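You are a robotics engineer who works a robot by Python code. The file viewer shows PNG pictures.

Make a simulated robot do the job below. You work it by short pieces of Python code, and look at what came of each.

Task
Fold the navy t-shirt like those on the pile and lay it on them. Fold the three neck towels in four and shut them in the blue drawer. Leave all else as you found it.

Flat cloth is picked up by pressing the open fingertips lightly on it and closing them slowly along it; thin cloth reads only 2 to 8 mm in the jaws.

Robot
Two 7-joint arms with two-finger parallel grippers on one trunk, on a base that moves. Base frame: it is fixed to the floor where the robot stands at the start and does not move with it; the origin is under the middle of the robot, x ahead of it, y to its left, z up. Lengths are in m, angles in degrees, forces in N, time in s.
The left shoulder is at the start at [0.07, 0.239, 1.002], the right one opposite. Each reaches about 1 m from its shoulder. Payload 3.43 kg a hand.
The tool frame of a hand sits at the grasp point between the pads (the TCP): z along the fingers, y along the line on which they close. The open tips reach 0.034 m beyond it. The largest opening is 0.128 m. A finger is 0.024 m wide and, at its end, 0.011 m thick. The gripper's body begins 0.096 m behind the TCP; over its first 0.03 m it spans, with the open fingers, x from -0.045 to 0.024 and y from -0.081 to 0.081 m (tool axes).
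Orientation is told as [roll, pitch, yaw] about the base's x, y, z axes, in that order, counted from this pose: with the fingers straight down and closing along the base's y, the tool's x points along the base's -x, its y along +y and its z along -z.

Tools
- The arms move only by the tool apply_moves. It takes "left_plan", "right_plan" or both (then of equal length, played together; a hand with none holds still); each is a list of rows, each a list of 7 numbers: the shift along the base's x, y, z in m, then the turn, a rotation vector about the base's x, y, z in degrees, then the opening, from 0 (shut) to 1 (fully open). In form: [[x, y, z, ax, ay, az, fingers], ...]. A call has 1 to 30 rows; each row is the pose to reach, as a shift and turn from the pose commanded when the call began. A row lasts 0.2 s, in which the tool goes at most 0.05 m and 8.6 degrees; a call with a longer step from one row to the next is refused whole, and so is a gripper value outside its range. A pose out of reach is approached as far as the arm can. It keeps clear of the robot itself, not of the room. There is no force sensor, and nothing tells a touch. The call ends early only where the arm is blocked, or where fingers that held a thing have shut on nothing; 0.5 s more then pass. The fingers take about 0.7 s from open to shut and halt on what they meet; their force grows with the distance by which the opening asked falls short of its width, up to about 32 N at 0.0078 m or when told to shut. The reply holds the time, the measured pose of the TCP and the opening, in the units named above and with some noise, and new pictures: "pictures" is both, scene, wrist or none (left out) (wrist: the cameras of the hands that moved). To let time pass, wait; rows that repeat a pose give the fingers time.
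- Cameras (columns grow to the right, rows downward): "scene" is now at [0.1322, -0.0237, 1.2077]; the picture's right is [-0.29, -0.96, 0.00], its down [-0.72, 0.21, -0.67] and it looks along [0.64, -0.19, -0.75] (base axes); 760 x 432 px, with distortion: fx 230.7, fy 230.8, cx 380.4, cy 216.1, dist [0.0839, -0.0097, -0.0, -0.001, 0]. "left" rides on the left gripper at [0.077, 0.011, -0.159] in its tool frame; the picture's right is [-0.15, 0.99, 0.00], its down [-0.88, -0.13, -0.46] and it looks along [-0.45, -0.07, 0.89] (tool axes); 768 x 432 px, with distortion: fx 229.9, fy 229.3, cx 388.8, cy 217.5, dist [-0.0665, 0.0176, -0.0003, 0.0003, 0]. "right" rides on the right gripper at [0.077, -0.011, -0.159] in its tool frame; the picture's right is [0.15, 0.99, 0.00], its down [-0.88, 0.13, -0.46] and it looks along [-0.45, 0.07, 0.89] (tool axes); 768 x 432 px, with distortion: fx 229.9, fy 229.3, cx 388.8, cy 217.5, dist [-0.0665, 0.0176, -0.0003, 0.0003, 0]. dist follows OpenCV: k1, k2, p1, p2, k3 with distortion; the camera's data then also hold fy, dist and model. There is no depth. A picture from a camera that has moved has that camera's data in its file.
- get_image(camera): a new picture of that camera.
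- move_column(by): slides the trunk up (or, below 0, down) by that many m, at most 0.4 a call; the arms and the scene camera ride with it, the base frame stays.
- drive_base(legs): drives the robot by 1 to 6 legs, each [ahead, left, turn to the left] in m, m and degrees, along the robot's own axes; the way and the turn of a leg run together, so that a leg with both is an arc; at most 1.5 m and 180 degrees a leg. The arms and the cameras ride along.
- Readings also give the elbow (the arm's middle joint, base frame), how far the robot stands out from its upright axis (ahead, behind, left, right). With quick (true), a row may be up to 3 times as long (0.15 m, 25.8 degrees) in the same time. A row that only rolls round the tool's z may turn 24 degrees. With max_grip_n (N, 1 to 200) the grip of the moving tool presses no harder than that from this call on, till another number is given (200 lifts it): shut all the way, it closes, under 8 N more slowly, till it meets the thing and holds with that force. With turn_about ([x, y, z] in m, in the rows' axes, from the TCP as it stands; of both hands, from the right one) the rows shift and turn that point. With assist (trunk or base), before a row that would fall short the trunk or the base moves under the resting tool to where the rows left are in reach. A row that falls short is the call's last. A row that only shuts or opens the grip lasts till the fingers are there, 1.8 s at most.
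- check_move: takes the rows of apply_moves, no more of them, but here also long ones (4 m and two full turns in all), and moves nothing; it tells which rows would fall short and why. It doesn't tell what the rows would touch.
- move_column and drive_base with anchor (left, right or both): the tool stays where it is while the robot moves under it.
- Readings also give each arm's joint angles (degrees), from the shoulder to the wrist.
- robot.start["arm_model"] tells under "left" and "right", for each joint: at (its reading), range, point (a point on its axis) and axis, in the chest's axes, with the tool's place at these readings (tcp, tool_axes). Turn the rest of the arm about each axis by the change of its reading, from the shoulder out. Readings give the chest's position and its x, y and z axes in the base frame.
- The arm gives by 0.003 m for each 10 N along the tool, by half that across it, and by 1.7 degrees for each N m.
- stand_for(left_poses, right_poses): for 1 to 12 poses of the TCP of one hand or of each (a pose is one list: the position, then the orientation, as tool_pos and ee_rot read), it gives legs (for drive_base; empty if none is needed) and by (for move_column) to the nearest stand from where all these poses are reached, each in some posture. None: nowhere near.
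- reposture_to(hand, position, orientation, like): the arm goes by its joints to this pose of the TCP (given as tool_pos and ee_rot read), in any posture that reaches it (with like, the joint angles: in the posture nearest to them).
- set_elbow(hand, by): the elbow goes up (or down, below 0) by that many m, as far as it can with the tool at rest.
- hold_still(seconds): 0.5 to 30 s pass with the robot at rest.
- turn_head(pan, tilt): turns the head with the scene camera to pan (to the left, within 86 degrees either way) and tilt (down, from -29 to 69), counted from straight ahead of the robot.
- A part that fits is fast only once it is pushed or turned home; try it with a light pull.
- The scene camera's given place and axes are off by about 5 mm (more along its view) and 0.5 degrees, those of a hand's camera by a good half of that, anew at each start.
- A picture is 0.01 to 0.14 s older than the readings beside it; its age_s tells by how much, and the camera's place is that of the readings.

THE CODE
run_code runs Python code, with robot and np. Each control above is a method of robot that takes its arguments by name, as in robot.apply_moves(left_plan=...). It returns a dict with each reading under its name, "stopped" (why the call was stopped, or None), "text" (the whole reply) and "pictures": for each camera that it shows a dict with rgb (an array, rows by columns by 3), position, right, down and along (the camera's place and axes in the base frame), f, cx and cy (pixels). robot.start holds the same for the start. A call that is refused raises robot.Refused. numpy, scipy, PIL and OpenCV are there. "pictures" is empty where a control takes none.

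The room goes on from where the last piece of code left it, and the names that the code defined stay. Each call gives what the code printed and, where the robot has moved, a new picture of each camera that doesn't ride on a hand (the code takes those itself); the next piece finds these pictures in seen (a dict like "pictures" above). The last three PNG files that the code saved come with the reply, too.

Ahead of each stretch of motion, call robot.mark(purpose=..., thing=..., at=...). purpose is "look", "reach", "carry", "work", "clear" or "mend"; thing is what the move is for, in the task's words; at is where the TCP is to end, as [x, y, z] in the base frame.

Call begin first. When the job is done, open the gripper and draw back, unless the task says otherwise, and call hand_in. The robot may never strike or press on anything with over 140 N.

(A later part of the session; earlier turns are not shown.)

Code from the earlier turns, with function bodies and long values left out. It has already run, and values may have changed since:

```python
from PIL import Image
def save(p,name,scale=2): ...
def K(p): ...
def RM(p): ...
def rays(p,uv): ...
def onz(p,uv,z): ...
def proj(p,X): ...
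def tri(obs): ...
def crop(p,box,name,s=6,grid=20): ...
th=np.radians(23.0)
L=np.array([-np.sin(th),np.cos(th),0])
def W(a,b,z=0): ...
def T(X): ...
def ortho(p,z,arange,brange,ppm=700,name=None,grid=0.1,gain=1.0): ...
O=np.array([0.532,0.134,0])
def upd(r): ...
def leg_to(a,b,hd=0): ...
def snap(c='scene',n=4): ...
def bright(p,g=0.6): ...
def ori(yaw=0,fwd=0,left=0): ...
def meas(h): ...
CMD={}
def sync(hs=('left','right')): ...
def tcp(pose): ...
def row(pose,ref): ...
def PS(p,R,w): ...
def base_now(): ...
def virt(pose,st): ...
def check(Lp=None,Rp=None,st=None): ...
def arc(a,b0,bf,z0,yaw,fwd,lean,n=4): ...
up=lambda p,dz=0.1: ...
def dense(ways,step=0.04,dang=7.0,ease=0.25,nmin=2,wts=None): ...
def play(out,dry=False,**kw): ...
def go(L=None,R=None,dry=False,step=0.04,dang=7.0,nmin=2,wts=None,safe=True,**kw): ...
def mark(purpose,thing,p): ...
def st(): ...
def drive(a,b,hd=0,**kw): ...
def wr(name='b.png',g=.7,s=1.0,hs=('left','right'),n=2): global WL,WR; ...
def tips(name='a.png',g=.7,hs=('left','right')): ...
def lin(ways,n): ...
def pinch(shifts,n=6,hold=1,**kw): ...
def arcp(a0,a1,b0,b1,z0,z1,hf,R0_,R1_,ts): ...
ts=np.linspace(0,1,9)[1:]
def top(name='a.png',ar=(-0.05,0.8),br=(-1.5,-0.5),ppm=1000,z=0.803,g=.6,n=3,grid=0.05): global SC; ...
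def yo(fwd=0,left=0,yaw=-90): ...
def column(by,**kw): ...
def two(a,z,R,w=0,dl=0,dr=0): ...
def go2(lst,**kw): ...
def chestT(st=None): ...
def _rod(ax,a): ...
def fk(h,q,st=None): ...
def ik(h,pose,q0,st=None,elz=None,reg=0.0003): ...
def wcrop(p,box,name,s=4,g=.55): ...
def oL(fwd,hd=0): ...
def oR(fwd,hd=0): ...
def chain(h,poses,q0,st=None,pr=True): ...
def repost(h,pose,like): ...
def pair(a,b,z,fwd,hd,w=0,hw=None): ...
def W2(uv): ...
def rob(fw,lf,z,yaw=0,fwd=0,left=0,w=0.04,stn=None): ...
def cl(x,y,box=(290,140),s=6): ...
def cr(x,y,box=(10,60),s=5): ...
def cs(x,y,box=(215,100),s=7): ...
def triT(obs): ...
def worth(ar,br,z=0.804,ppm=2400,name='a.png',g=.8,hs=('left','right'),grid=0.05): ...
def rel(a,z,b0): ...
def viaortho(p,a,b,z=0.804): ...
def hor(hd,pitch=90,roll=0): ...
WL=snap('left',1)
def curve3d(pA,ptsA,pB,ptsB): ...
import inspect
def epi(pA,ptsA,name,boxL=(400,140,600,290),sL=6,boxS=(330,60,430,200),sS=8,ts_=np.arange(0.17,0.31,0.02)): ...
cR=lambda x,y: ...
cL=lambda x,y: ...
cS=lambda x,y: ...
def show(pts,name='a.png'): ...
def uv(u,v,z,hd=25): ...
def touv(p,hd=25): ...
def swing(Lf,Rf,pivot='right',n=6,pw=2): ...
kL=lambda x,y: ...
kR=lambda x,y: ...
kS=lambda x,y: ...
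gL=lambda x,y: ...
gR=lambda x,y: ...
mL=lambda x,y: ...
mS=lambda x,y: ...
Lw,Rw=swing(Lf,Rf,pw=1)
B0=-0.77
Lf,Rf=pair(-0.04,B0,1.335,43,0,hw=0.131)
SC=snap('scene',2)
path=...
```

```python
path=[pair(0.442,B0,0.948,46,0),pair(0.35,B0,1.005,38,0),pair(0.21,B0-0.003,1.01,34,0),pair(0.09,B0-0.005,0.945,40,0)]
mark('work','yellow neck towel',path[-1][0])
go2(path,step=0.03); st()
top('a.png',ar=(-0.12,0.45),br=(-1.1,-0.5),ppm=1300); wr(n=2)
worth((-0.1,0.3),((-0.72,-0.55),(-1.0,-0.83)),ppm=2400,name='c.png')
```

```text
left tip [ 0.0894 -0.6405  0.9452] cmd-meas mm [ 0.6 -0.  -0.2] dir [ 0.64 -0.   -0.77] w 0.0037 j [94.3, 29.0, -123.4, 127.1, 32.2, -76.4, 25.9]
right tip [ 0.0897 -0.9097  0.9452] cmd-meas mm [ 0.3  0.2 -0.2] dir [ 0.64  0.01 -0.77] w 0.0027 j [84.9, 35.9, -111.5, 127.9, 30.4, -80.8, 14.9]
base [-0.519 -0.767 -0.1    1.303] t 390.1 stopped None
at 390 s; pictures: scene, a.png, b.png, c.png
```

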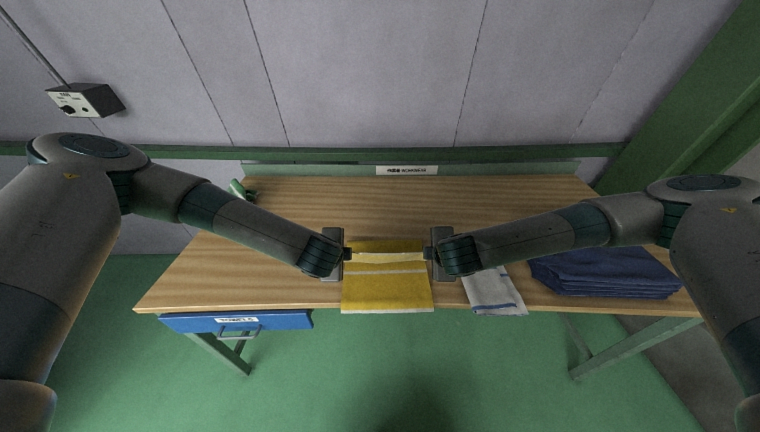

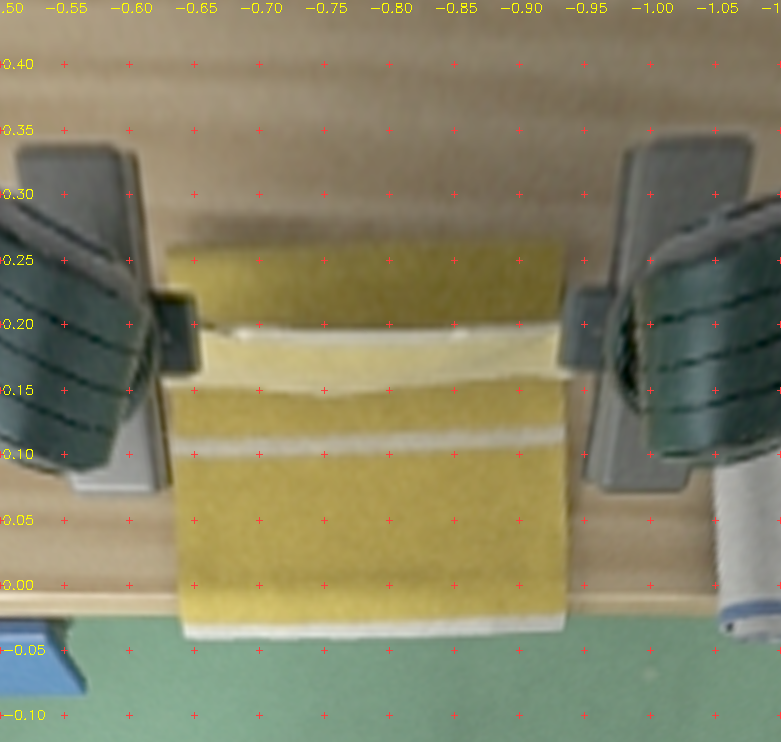

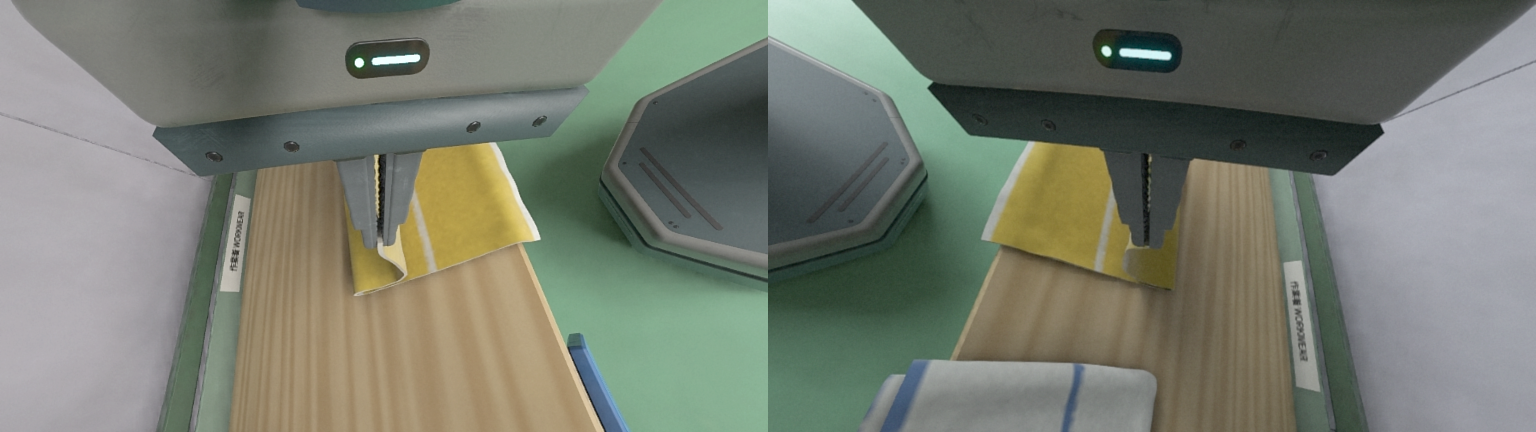

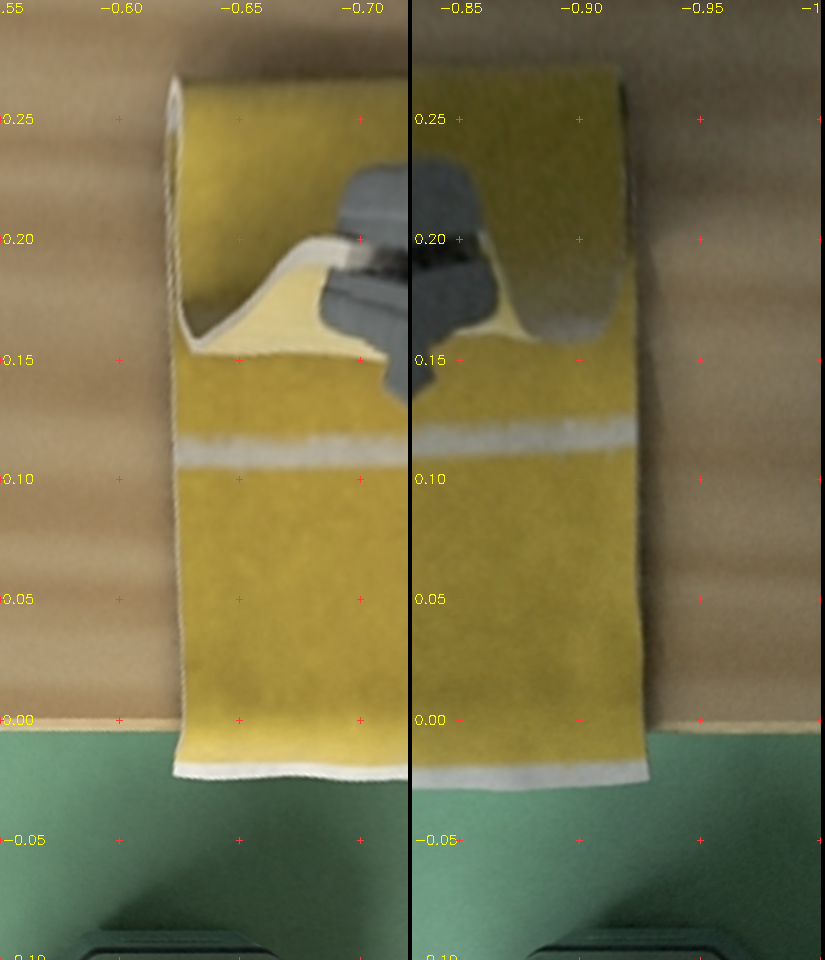

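```python
path=[pair(0.032,-0.782,0.878,42,0),pair(-0.010,-0.784,0.825,46,0)]
mark('work','yellow neck towel',path[-1][0])
go2(path,step=0.02); st()
top('a.png',ar=(-0.12,0.35),br=(-1.1,-0.5),ppm=1300); wr(n=2)
worth((-0.1,0.3),((-0.72,-0.55),(-1.0,-0.83)),ppm=2400,name='c.png',z=0.806)
```

```text
left tip [-0.0111 -0.6498  0.8255] cmd-meas mm [ 1.1  0.3 -0.5] dir [ 0.72 -0.   -0.7 ] w 0.0037 j [69.9, 25.9, -126.5, 129.3, 4.9, -94.8, 32.8]
right tip [-0.0103 -0.9192  0.8254] cmd-meas mm [ 0.3  0.7 -0.4] dir [ 0.72  0.   -0.69] w 0.0027 j [66.1, 33.9, -122.4, 130.9, 0.3, -92.1, 26.4]
base [-0.519 -0.767 -0.1    1.302] t 392.3 stopped None
at 393 s; pictures: scene, a.png, b.png, c.png
```

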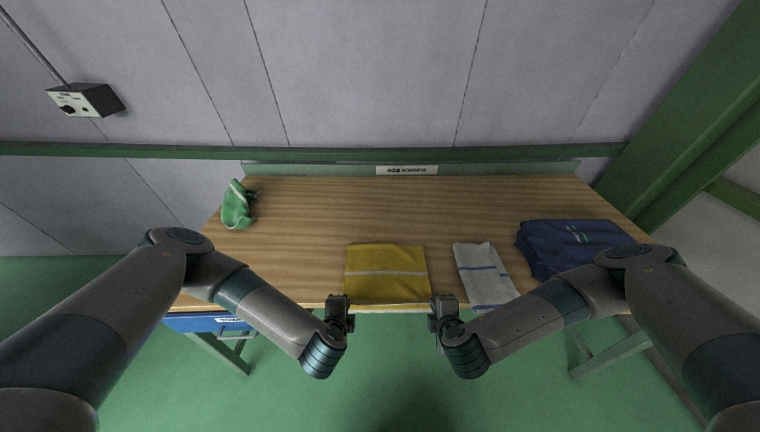

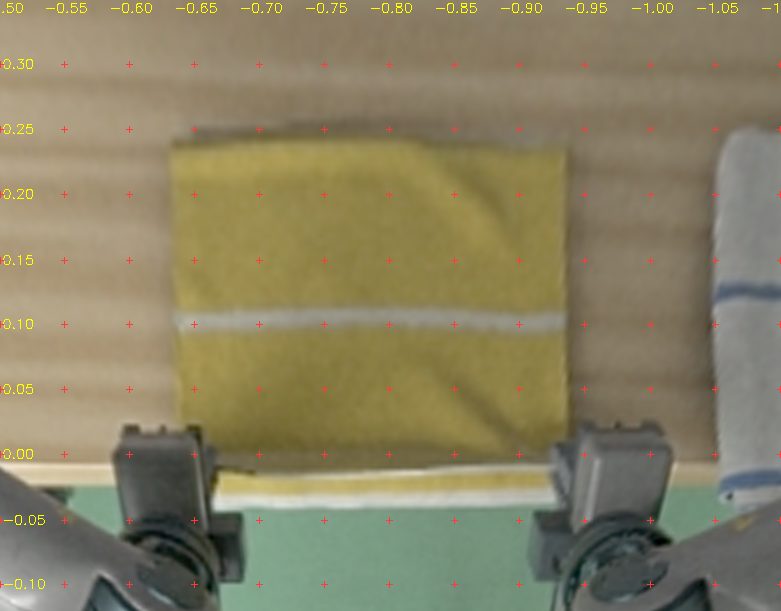

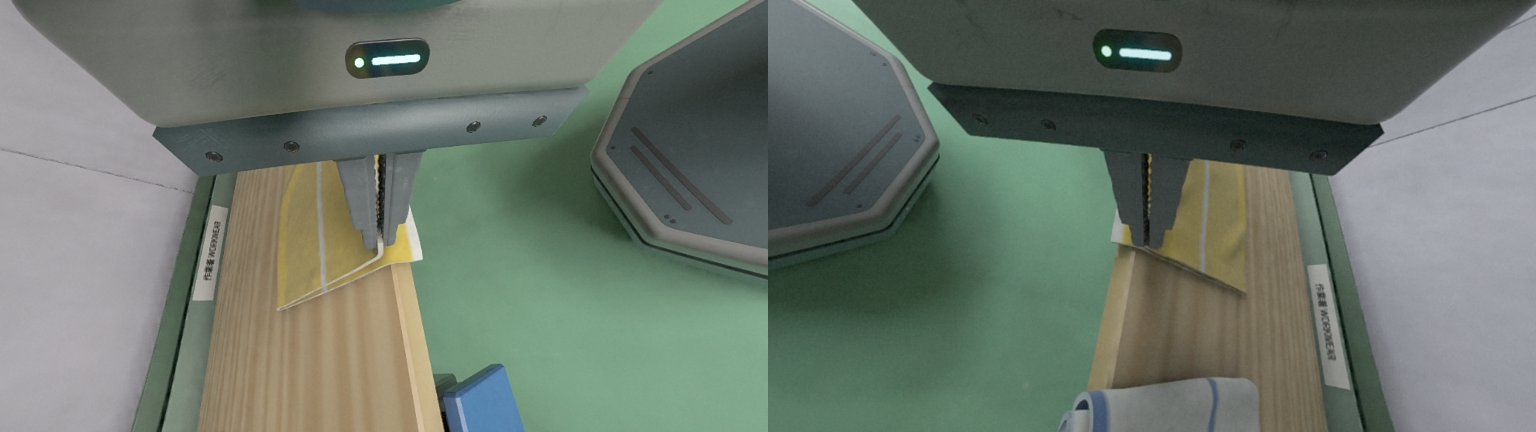

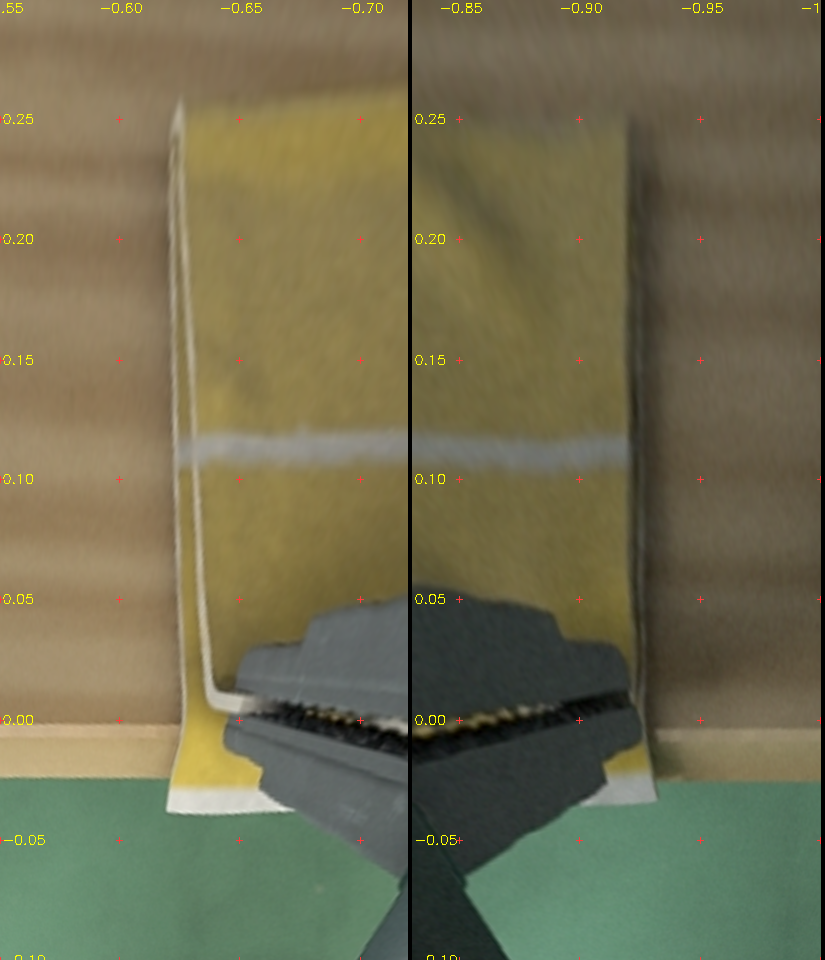

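```python
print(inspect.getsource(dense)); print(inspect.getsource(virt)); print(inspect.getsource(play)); print(ts)
Rt=ori(0,0,-10)
def fold2(aF,aN,bl,br,lean,hf=0.78):
    bs=bl-0.012; be=br+0.030
    F=[PS([aF,bs+0.003,0.90],Rt,0.034),PS([aF,bs+0.003,0.8033],Rt,0.034)]+arcp(aF,aF,bs,be,0.81,0.832,hf,Rt,ori(0,0,lean),ts)
    N=[PS([aN,bs+0.003,0.90],Rt,0.034),PS([aN,bs+0.003,0.8033],Rt,0.034)]+arcp(aN,aN,bs,be,0.81,0.832,hf,Rt,ori(0,0,lean),ts)
    return F,N
for stn in ((-0.38,-0.77,0,1.303),(-0.36,-0.80,0,1.303),(-0.36,-0.80,-10,1.303),(-0.35,-0.84,0,1.303)):
    for lean in (25,35):
        F,N=fold2(0.228,0.013,-0.625,-0.927,lean)
        print(stn,lean,check(F,N,stn)['text'][:260])
```

```text
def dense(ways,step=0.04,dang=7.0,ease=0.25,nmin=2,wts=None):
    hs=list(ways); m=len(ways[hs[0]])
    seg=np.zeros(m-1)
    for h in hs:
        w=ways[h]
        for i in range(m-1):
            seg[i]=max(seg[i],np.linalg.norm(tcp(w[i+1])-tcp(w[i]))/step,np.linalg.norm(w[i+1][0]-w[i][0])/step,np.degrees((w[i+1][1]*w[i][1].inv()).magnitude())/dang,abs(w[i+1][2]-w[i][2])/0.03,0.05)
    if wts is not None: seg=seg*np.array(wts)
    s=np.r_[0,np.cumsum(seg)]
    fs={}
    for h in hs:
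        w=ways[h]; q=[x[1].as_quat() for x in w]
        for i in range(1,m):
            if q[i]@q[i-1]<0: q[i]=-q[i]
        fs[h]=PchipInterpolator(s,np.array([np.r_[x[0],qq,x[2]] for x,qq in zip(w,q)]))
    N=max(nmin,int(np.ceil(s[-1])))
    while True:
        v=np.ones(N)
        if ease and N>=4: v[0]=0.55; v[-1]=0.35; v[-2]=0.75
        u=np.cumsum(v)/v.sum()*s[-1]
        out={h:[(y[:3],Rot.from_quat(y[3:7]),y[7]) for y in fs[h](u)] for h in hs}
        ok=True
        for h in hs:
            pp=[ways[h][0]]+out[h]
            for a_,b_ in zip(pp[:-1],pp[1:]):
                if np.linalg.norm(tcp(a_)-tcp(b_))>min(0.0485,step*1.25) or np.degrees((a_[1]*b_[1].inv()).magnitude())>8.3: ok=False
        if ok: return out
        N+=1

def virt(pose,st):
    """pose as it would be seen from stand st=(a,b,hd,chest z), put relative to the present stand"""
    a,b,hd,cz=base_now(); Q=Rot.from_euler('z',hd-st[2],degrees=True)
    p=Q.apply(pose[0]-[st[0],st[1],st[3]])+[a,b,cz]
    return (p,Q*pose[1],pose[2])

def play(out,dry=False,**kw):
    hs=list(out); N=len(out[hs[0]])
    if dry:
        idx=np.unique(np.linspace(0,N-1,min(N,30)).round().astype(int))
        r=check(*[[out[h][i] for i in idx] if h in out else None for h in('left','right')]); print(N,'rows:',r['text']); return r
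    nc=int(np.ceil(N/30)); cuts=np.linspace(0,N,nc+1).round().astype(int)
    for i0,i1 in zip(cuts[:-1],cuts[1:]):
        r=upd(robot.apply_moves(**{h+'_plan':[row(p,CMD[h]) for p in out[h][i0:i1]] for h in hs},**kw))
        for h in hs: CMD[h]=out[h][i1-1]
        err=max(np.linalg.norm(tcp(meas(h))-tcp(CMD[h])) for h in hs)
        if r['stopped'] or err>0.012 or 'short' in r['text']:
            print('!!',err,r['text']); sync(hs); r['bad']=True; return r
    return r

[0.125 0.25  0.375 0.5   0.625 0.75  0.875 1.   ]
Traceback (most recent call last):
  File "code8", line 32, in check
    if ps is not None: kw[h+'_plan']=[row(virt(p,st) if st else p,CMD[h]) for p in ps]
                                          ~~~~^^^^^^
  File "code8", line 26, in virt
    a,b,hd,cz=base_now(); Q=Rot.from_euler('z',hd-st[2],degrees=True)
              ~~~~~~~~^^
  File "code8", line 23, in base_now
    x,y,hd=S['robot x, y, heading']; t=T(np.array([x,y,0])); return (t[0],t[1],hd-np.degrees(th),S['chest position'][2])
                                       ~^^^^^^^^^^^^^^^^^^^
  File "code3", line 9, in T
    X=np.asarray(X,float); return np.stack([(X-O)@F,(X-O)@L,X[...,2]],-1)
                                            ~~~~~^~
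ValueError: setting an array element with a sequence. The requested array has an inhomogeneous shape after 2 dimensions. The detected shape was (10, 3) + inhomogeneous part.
at 393 s; pictures: none, as the robot has not moved
```

```python
F=np.array([np.cos(th),np.sin(th),0.]); print(F,L,O,T(W(0.1,-0.2,0.9)),base_now())
for stn in ((-0.38,-0.77,0,1.303),(-0.36,-0.80,0,1.303),(-0.36,-0.80,-10,1.303),(-0.35,-0.84,0,1.303)):
    for lean in (25,35):
        Fw,Nw=fold2(0.228,0.013,-0.625,-0.927,lean)
        print(stn,lean,check(Fw,Nw,stn)['text'][:260])
```

```text
[0.9205 0.3907 0.    ] [-0.3907  0.9205  0.    ] [0.532 0.134 0.   ] [ 0.1 -0.2  0.9] (np.float64(-0.5186562577699033), np.float64(-0.7673450633685733), np.float64(-0.10000000000000142), 1.3023)
(-0.38, -0.77, 0, 1.303) 25 left hand would fall short: row 10 (row 10: the arm would meet the robot's body; short by 0.013 m and 1.0 degrees; the last pose is in reach with the trunk moved by -0.05 m; with assist the robot looks for a place from which the rows are in reach)
(-0.38, -0.77, 0, 1.303) 35 left hand would fall short: row 9, 10 (row 9: joint 2 at its end (1 is at the shoulder); short by 0.006 m and 1.0 degrees; no clear posture reaches the last pose from here; it does with the base 0.071 m ahead and -0.071 to the left; it does with the tool turne
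(-0.36, -0.8, 0, 1.303) 25 every row is in reach
(-0.36, -0.8, 0, 1.303) 35 left hand would fall short: row 10 (row 10: joint 2 at its end (1 is at the shoulder); short by 0.017 m and 2.0 degrees; the last pose is in reach with the trunk moved by -0.1 m; with assist the robot looks for a place from which the rows are in reach)
(-0.36, -0.8, -10, 1.303) 25 every row is in reach
(-0.36, -0.8, -10, 1.303) 35 every row is in reach
(-0.35, -0.84, 0, 1.303) 25 every row is in reach
(-0.35, -0.84, 0, 1.303) 35 every row is in reach
at 393 s; pictures: scene
```

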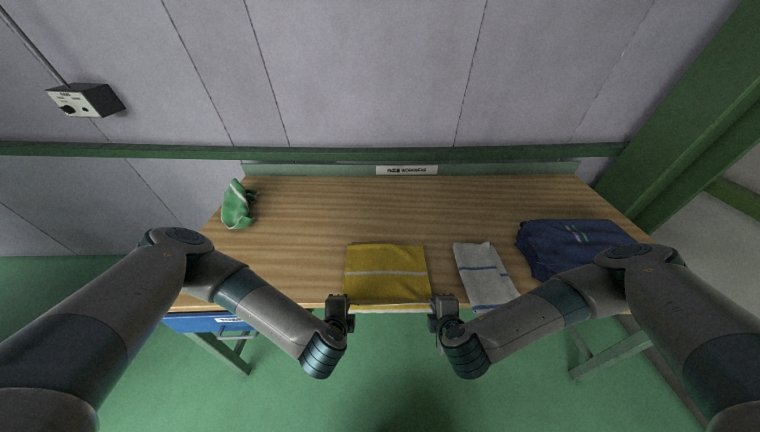

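```python
STN=(-0.35,-0.84,0,1.303)
preL=virt(PS([0.228,-0.634,0.91],Rt,0.034),STN); preR=virt(PS([0.013,-0.634,0.91],Rt,0.034),STN)
print(preL[0],preR[0])
a1=pair(-0.013,-0.782,0.826,46,0,w=0.02); a2=pair(-0.045,-0.782,0.845,44,0,w=0.024)
Lw=[a1[0],a2[0],PS([-0.03,-0.62,0.91],ori(-60,25,0),0.03),preL]
Rw=[a1[1],a2[1],PS([-0.09,-0.85,0.91],ori(60,22,0),0.03),preR]
go(Lw,Rw,dry=True,wts=[4,2,1,1])
```

```text
[ 0.0597 -0.5624  0.9093] [-0.1553 -0.562   0.9093]
23 rows: every row is in reach
at 393 s; pictures: scene
```

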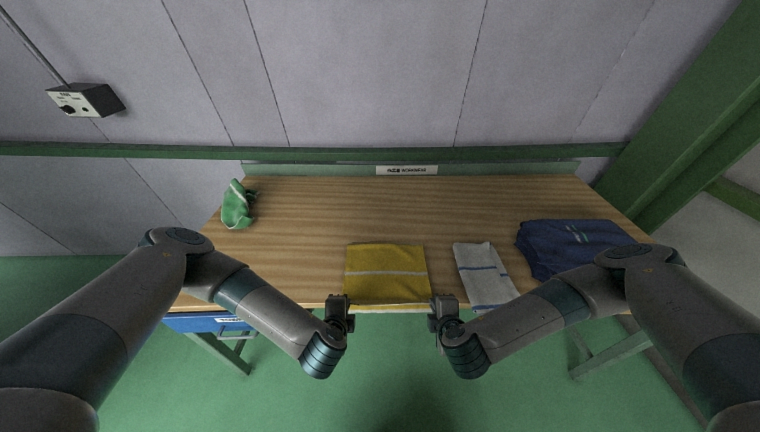

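```python
mark('clear','yellow neck towel',a2[0])
go([a1[0]],[a1[1]],nmin=3)
mark('reach','yellow neck towel',preL)
go(Lw[1:],Rw[1:],wts=[2.5,1,1])
top('c.png',ar=(-0.12,0.35),br=(-1.1,-0.5),ppm=1300)
mark('reach','yellow neck towel',np.array([0.228,-0.634,0.91]))
drive(*STN[:3]); st()
wr(n=2); worth(((0.12,0.32),(-0.08,0.12)),(-0.75,-0.55),ppm=3000,name='a.png',z=0.806)
```

```text
left tip [ 0.228  -0.6329  0.9097] cmd-meas mm [0. 0. 0.] dir [-0.   -0.17 -0.99] w 0.0342 j [73.4, 45.6, -86.1, 105.3, 81.7, -76.9, 58.8]
right tip [ 0.0136 -0.6333  0.9095] cmd-meas mm [0. 0. 0.] dir [-0.   -0.17 -0.98] w 0.0342 j [73.0, -17.9, -95.5, 91.9, 77.2, -99.7, 111.0]
base [-0.348 -0.84   0.4    1.303] t 401.6 stopped None
at 402 s; pictures: scene, c.png, b.png, a.png
```

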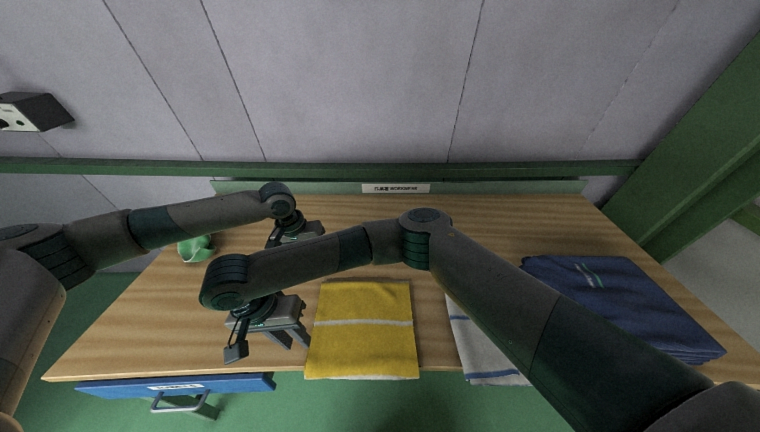

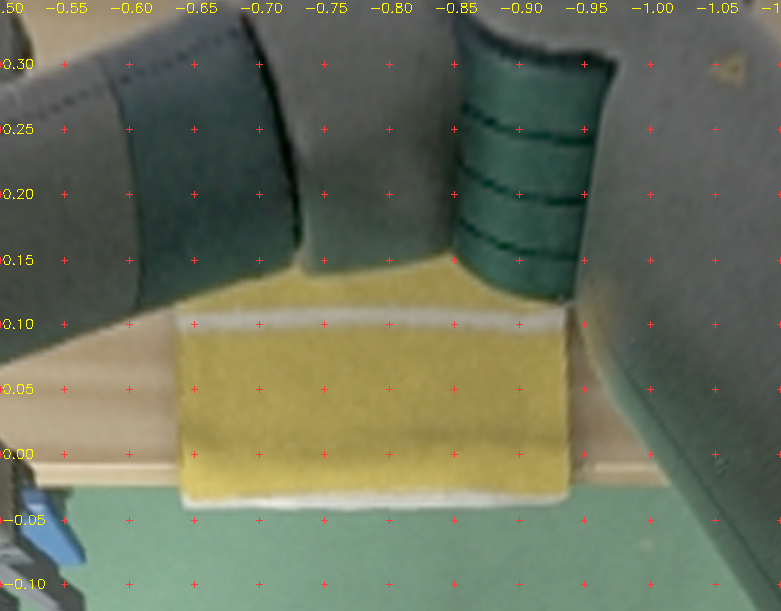

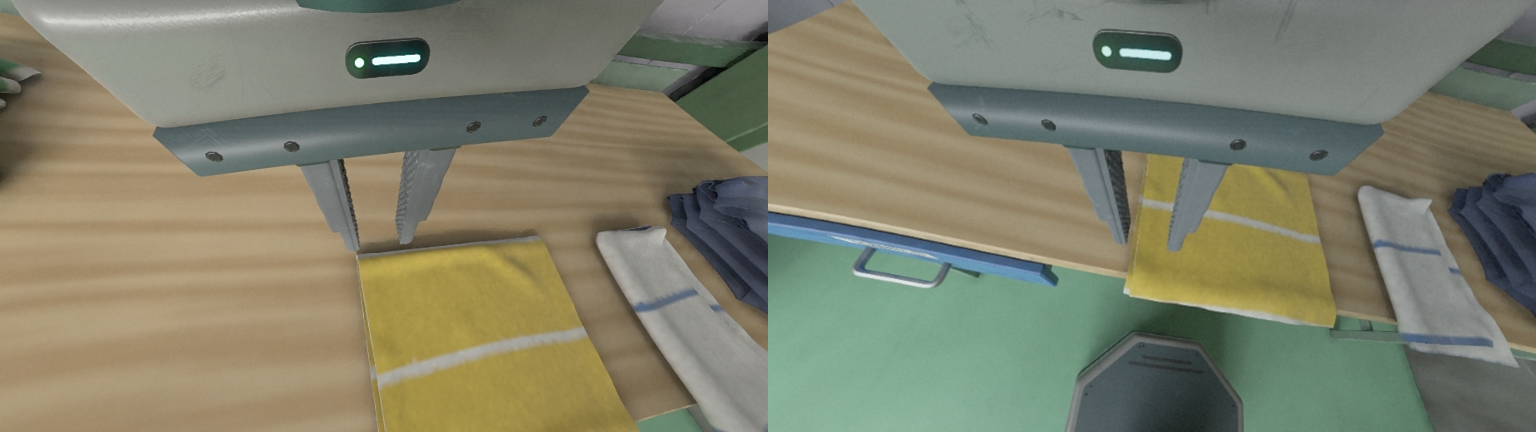

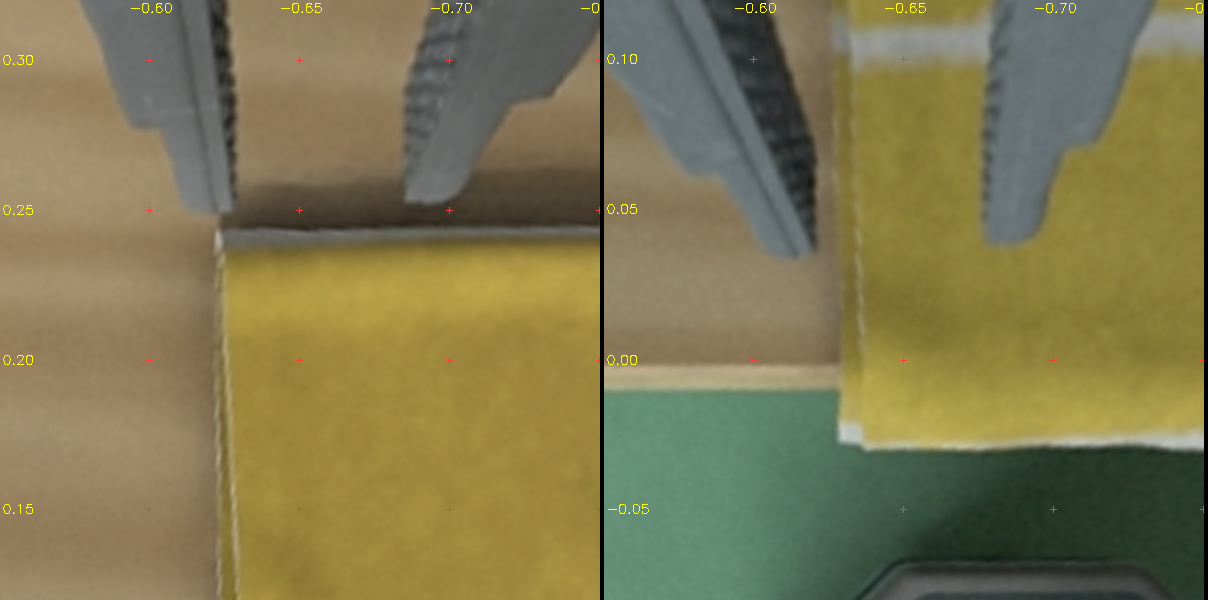

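```python
gL_=PS([0.225,-0.636,0.8033],Rt,0.034); gR_=PS([0.013,-0.642,0.8033],Rt,0.034)
mark('reach','yellow neck towel',gL_)
go([up(gL_,0.025),gL_],[up(gR_,0.025),gR_],step=0.03,wts=[1,3]); st()
pinch({'left':[0,-0.008,0],'right':[0,-0.008,0]}); st()
wr(n=2); tips('a.png')
```

```text
left tip [ 0.2248 -0.6363  0.8056] cmd-meas mm [ 0.2  0.3 -2.3] dir [-0.   -0.17 -0.99] w 0.034 j [65.0, 42.7, -89.3, 98.4, 74.5, -68.7, 56.1]
right tip [ 0.0129 -0.6425  0.8043] cmd-meas mm [ 0.1  0.5 -1. ] dir [-0.   -0.18 -0.98] w 0.0313 j [64.6, -16.7, -103.4, 85.7, 68.9, -92.6, 106.9]
base [-0.348 -0.84   0.4    1.304] t 403.2 stopped None
left tip [ 0.225  -0.6432  0.8058] cmd-meas mm [ 0.  -0.8 -2.5] dir [-0.01 -0.17 -0.98] w 0.0066 j [65.0, 41.9, -89.1, 98.3, 74.6, -69.0, 56.6]
right tip [ 0.0135 -0.6493  0.8055] cmd-meas mm [-0.5 -0.7 -2.2] dir [ 0.   -0.17 -0.99] w 0.0082 j [65.6, -15.8, -104.1, 87.6, 69.4, -91.9, 107.8]
base [-0.348 -0.84   0.4    1.303] t 404.9 stopped None
at 405 s; pictures: scene, b.png, a.png
```

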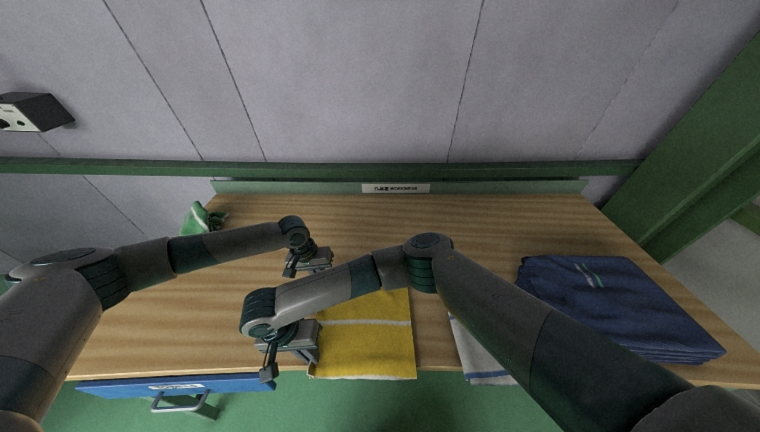

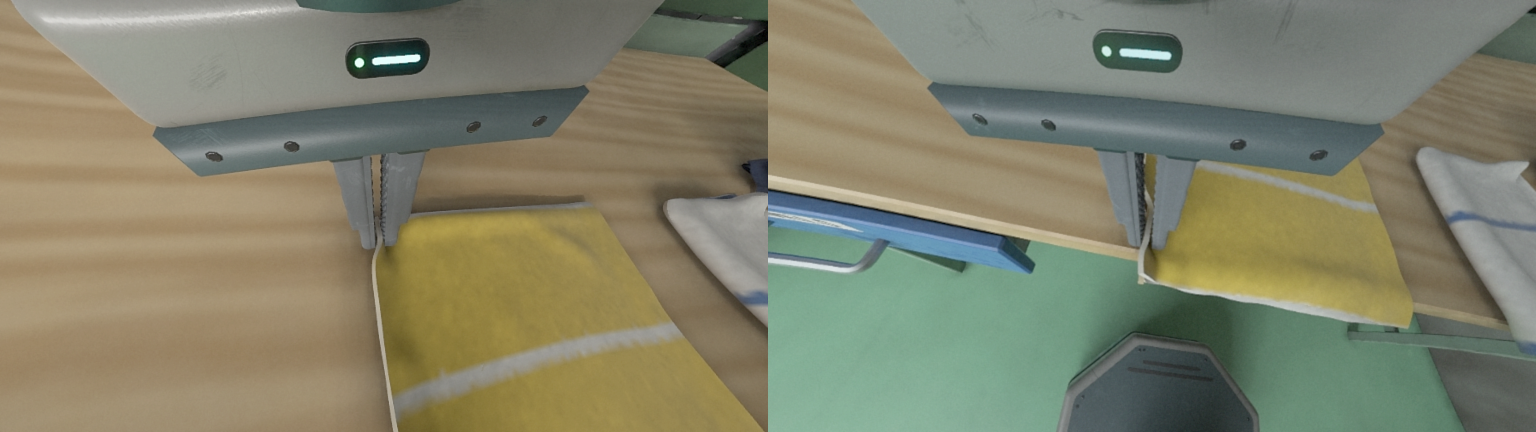

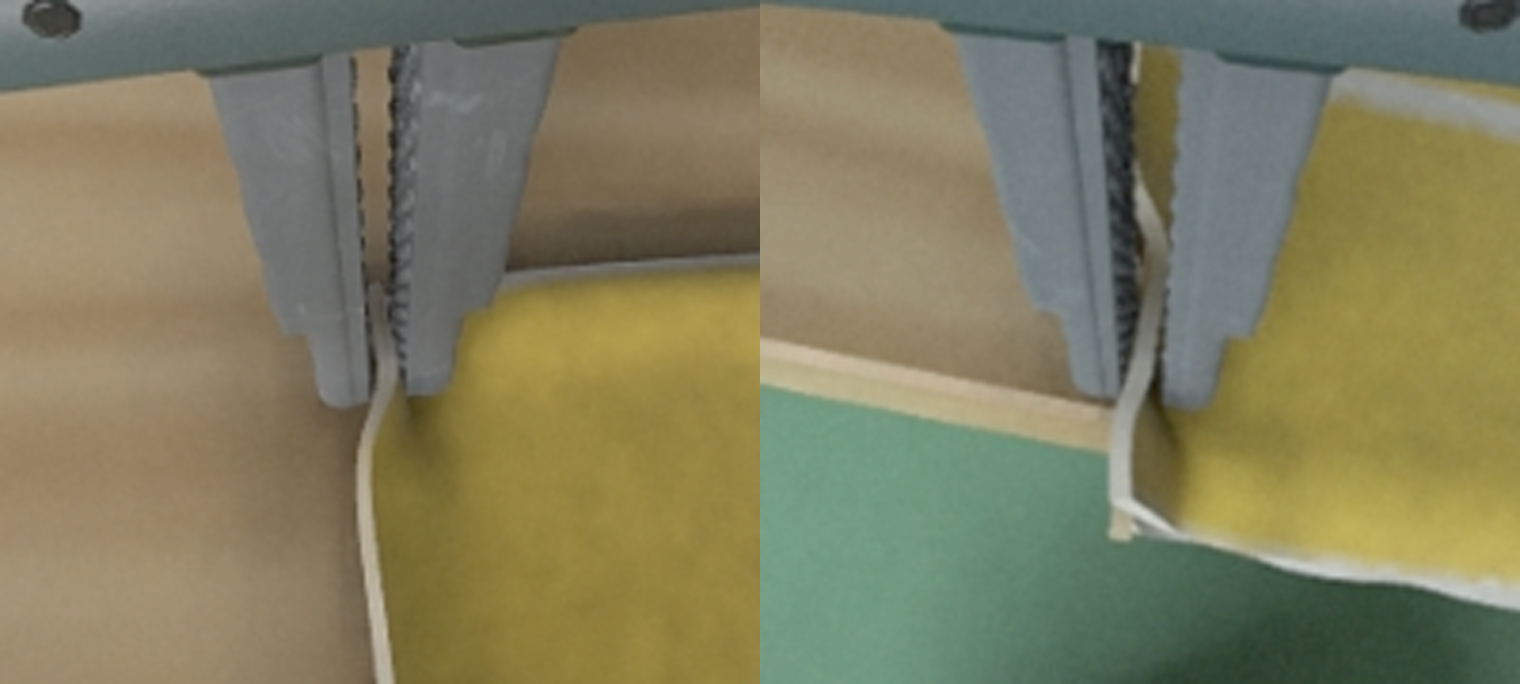

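```python
Rend=ori(0,0,32)
Fw=arcp(0.225,0.225,-0.644,-0.903,0.806,0.832,0.78,Rt,Rend,ts); Nw=arcp(0.013,0.013,-0.650,-0.905,0.806,0.832,0.78,Rt,Rend,ts)
print([x[0].round(3).tolist() for x in Fw])
mark('work','yellow neck towel',Fw[-1])
go(Fw[:4],Nw[:4],step=0.025); st()
wr(n=2); top('a.png',ar=(-0.12,0.35),br=(-1.1,-0.5),ppm=1300)
```

```text
[[0.225, -0.659, 0.848], [0.225, -0.69, 0.884], [0.225, -0.729, 0.909], [0.225, -0.774, 0.92], [0.225, -0.818, 0.916], [0.225, -0.857, 0.897], [0.225, -0.888, 0.867], [0.225, -0.903, 0.832]]
left tip [ 0.2252 -0.7741  0.9203] cmd-meas mm [-0.2  0.6 -0.3] dir [ 0.    0.19 -0.98] w 0.0041 j [78.8, 17.4, -92.5, 96.7, 76.3, -96.3, 79.6]
right tip [ 0.0129 -0.7784  0.9187] cmd-meas mm [ 0.1  0.9 -0.3] dir [ 0.    0.19 -0.98] w 0.0036 j [70.3, 13.7, -92.6, 128.8, 65.6, -86.7, 114.4]
base [-0.348 -0.84   0.4    1.304] t 407.2 stopped None
at 407 s; pictures: scene, b.png, a.png
```

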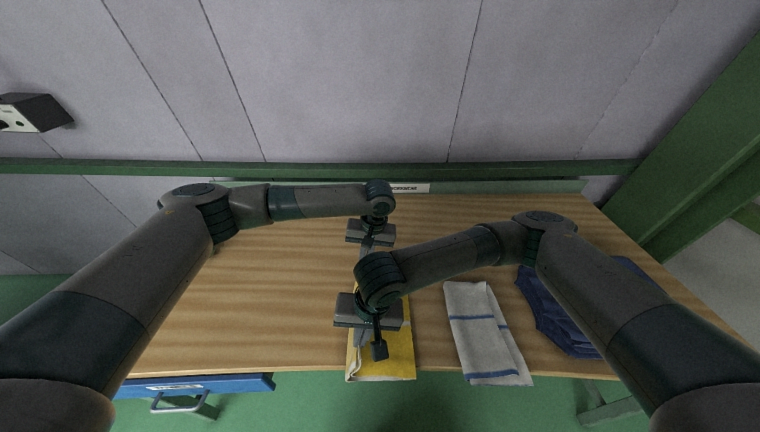

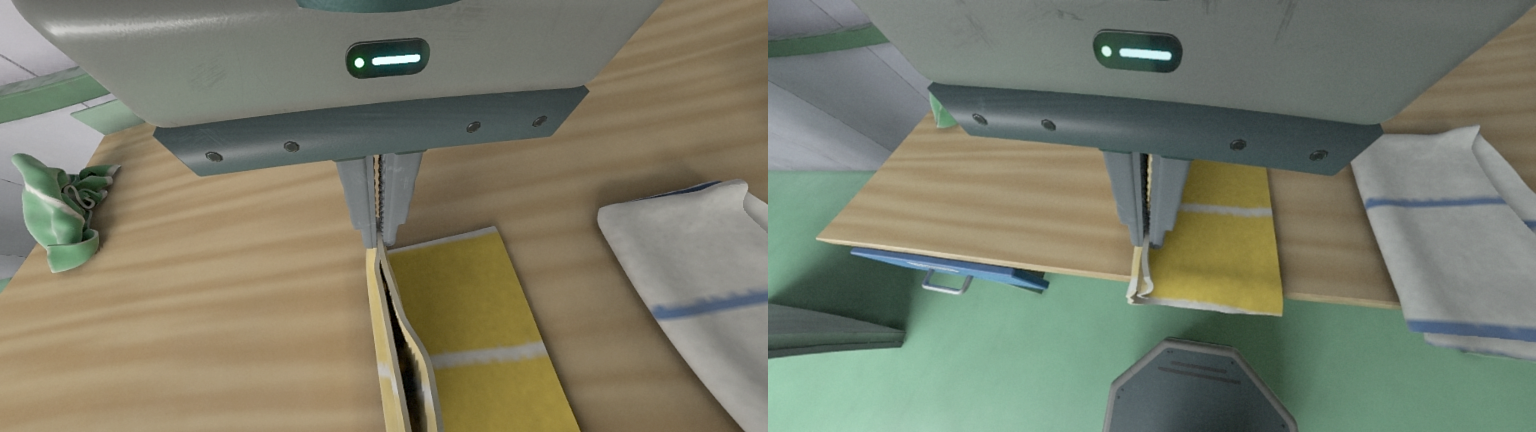

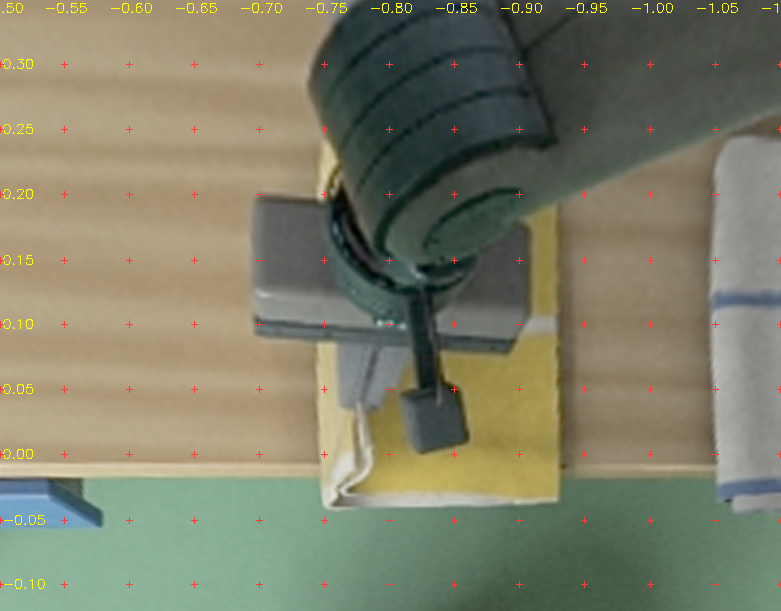

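```python
worth(((0.1,0.3),(-0.08,0.12)),(-1.0,-0.8),ppm=3000,name='c.png',z=0.806)
Fw=arcp(0.225,0.225,-0.644,-0.906,0.806,0.830,0.78,Rt,Rend,ts); Nw=arcp(0.013,0.013,-0.650,-0.909,0.806,0.830,0.78,Rt,Rend,ts)
go(Fw[4:],Nw[4:],step=0.022); st()
wr(n=2); tips('a.png')
```

```text
left tip [ 0.2256 -0.9063  0.8301] cmd-meas mm [-0.6  0.3 -0.1] dir [-0.    0.53 -0.85] w 0.0041 j [71.6, -16.7, -104.5, 52.7, 71.6, -103.1, 73.3]
right tip [ 0.0133 -0.9104  0.8304] cmd-meas mm [-0.3  1.4 -0.4] dir [-0.    0.53 -0.85] w 0.0031 j [54.9, 49.3, -95.9, 132.4, 52.7, -50.5, 86.2]
base [-0.348 -0.84   0.4    1.302] t 410.4 stopped None
at 410 s; pictures: scene, c.png, b.png, a.png
```

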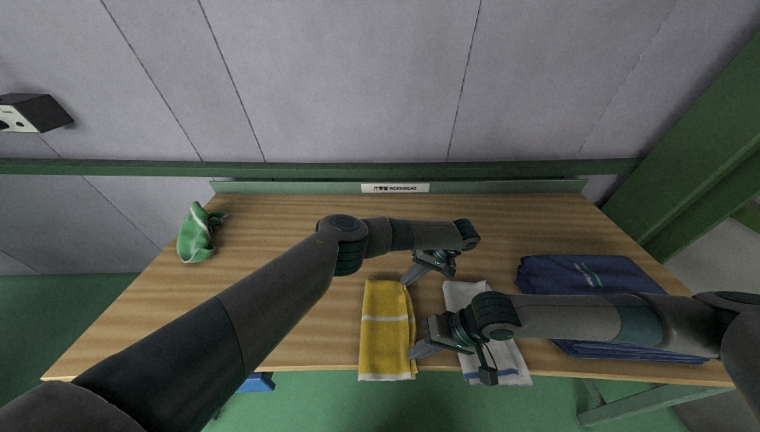

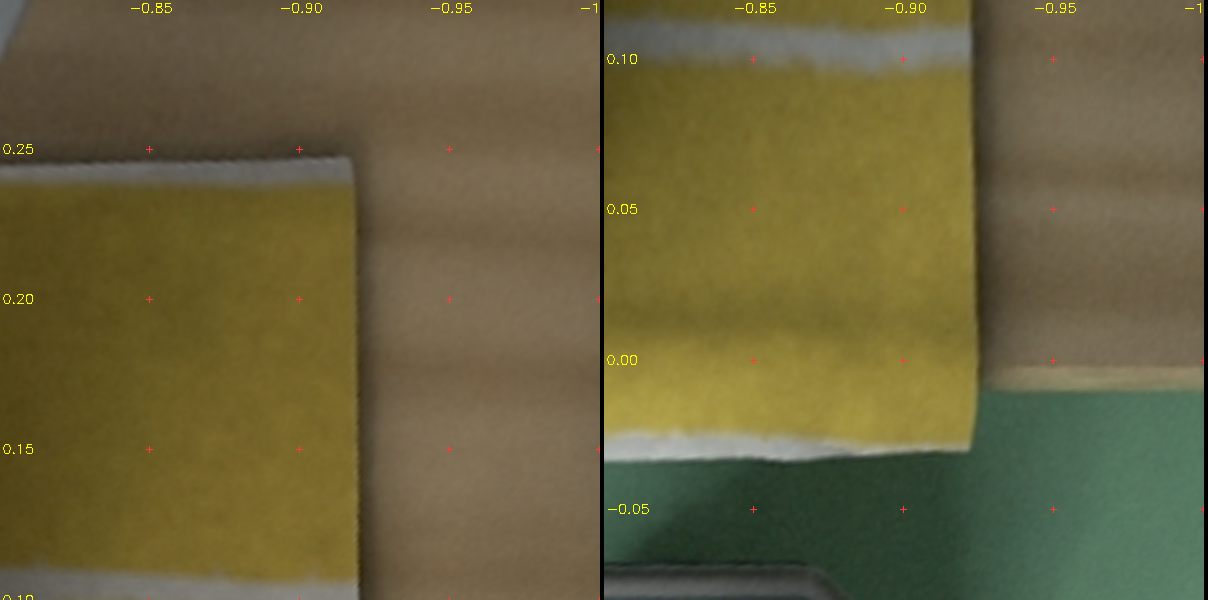

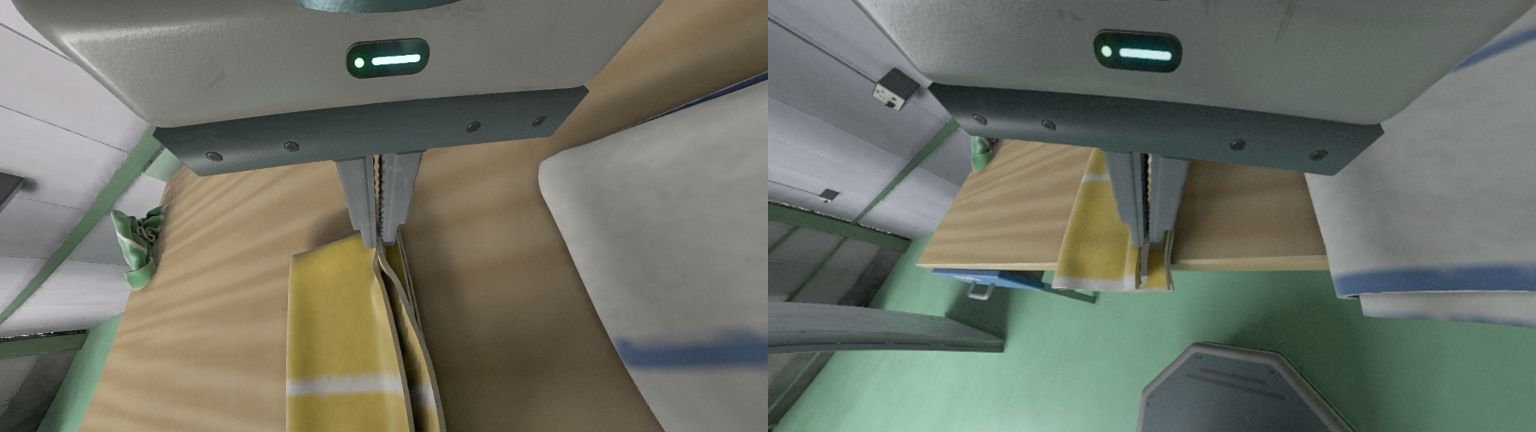

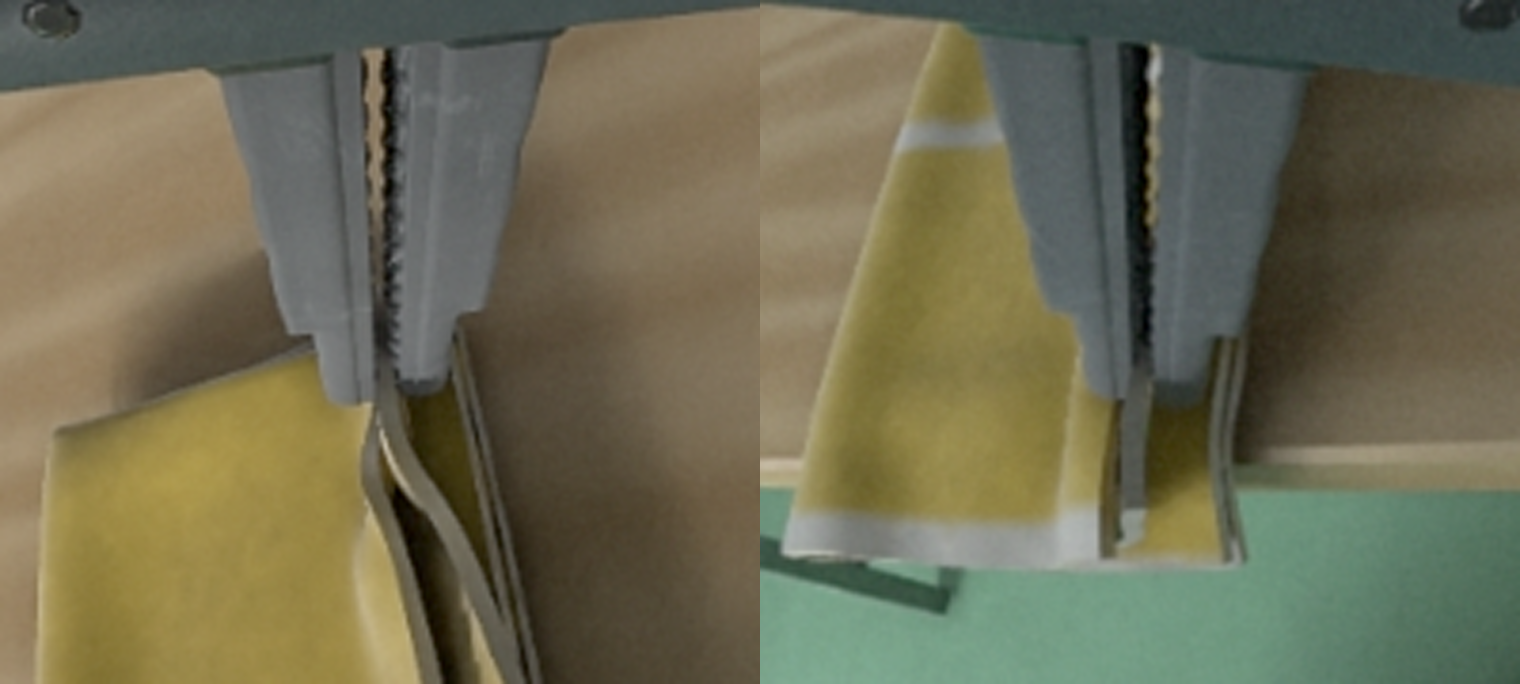

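```python
pl,pr=CMD['left'][0],CMD['right'][0]
o1=[PS(p+[0,-0.003,0.002],Rend,0.02) for p in (pl,pr)]
o2=[PS(p+[0,-0.030,0.012],ori(0,0,28),0.024) for p in (pl,pr)]
o3=[PS(p+[0,-0.025,0.075],ori(0,0,15),0.03) for p in (pl,pr)]
endL=rob(0.50,0.20,1.02,0,15,0,0.03); endR=rob(0.42,-0.20,1.02,0,15,0,0.03)
mark('clear','yellow neck towel',o3[0])
go([o1[0]],[o1[1]],nmin=3)
go([o2[0],o3[0],endL],[o2[1],o3[1],endR],wts=[2.5,1,1]); st()
top('a.png',ar=(-0.12,0.35),br=(-1.25,-0.65),ppm=1800)
```

```text
Traceback (most recent call last):
  File "code137", line 8, in <module>
    go([o2[0],o3[0],endL],[o2[1],o3[1],endR],wts=[2.5,1,1]); st()
    ~~^^^^^^^^^^^^^^^^^^^^^^^^^^^^^^^^^^^^^^^^^^^^^^^^^^^^^
  File "code10", line 50, in go
    if 'every row is in reach' not in c['text']: raise RuntimeError('%d rows: '%N+c['text'])
                                                 ^^^^^^^^^^^^^^^^^^^^^^^^^^^^^^^^^^^^^^^^^^^
RuntimeError: 16 rows: right hand would fall short: row 11, 12, 13, 14, 15, 16 (row 11: joint 4 at its end (1 is at the shoulder); short by 0.017 m and 2.0 degrees; the last pose is in reach with the trunk moved by 0.1 m; with assist the robot looks for a place from which the rows are in reach)
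at 412 s; pictures: scene
```

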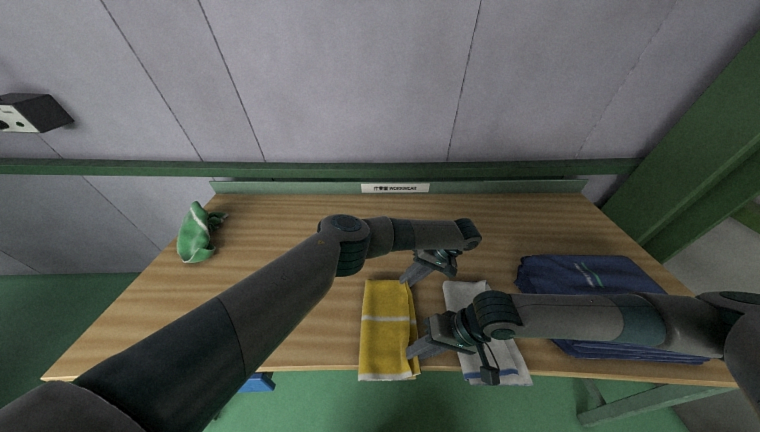

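```python
endL=rob(0.58,0.18,1.02,0,15,0,0.03); endR=rob(0.54,-0.16,1.02,0,15,0,0.03)
mark('clear','yellow neck towel',endL)
go([o2[0],o3[0],endL],[o2[1],o3[1],endR],wts=[2.5,1,1]); st()
top('a.png',ar=(-0.12,0.35),br=(-1.25,-0.65),ppm=1800)
```

```text
left tip [ 0.2307 -0.6564  1.0198] cmd-meas mm [-0.3  0.3  0.2] dir [ 0.26  0.   -0.97] w 0.0311 j [82.8, 42.3, -84.3, 120.9, 71.0, -90.3, 77.8]
right tip [ 0.1926 -0.9972  1.0201] cmd-meas mm [ 0.2  0.9 -0.1] dir [ 0.26  0.   -0.97] w 0.0309 j [87.3, 40.5, -90.5, 127.2, 72.0, -88.7, 86.8]
base [-0.348 -0.84   0.4    1.304] t 415.8 stopped None
at 416 s; pictures: scene, a.png
```

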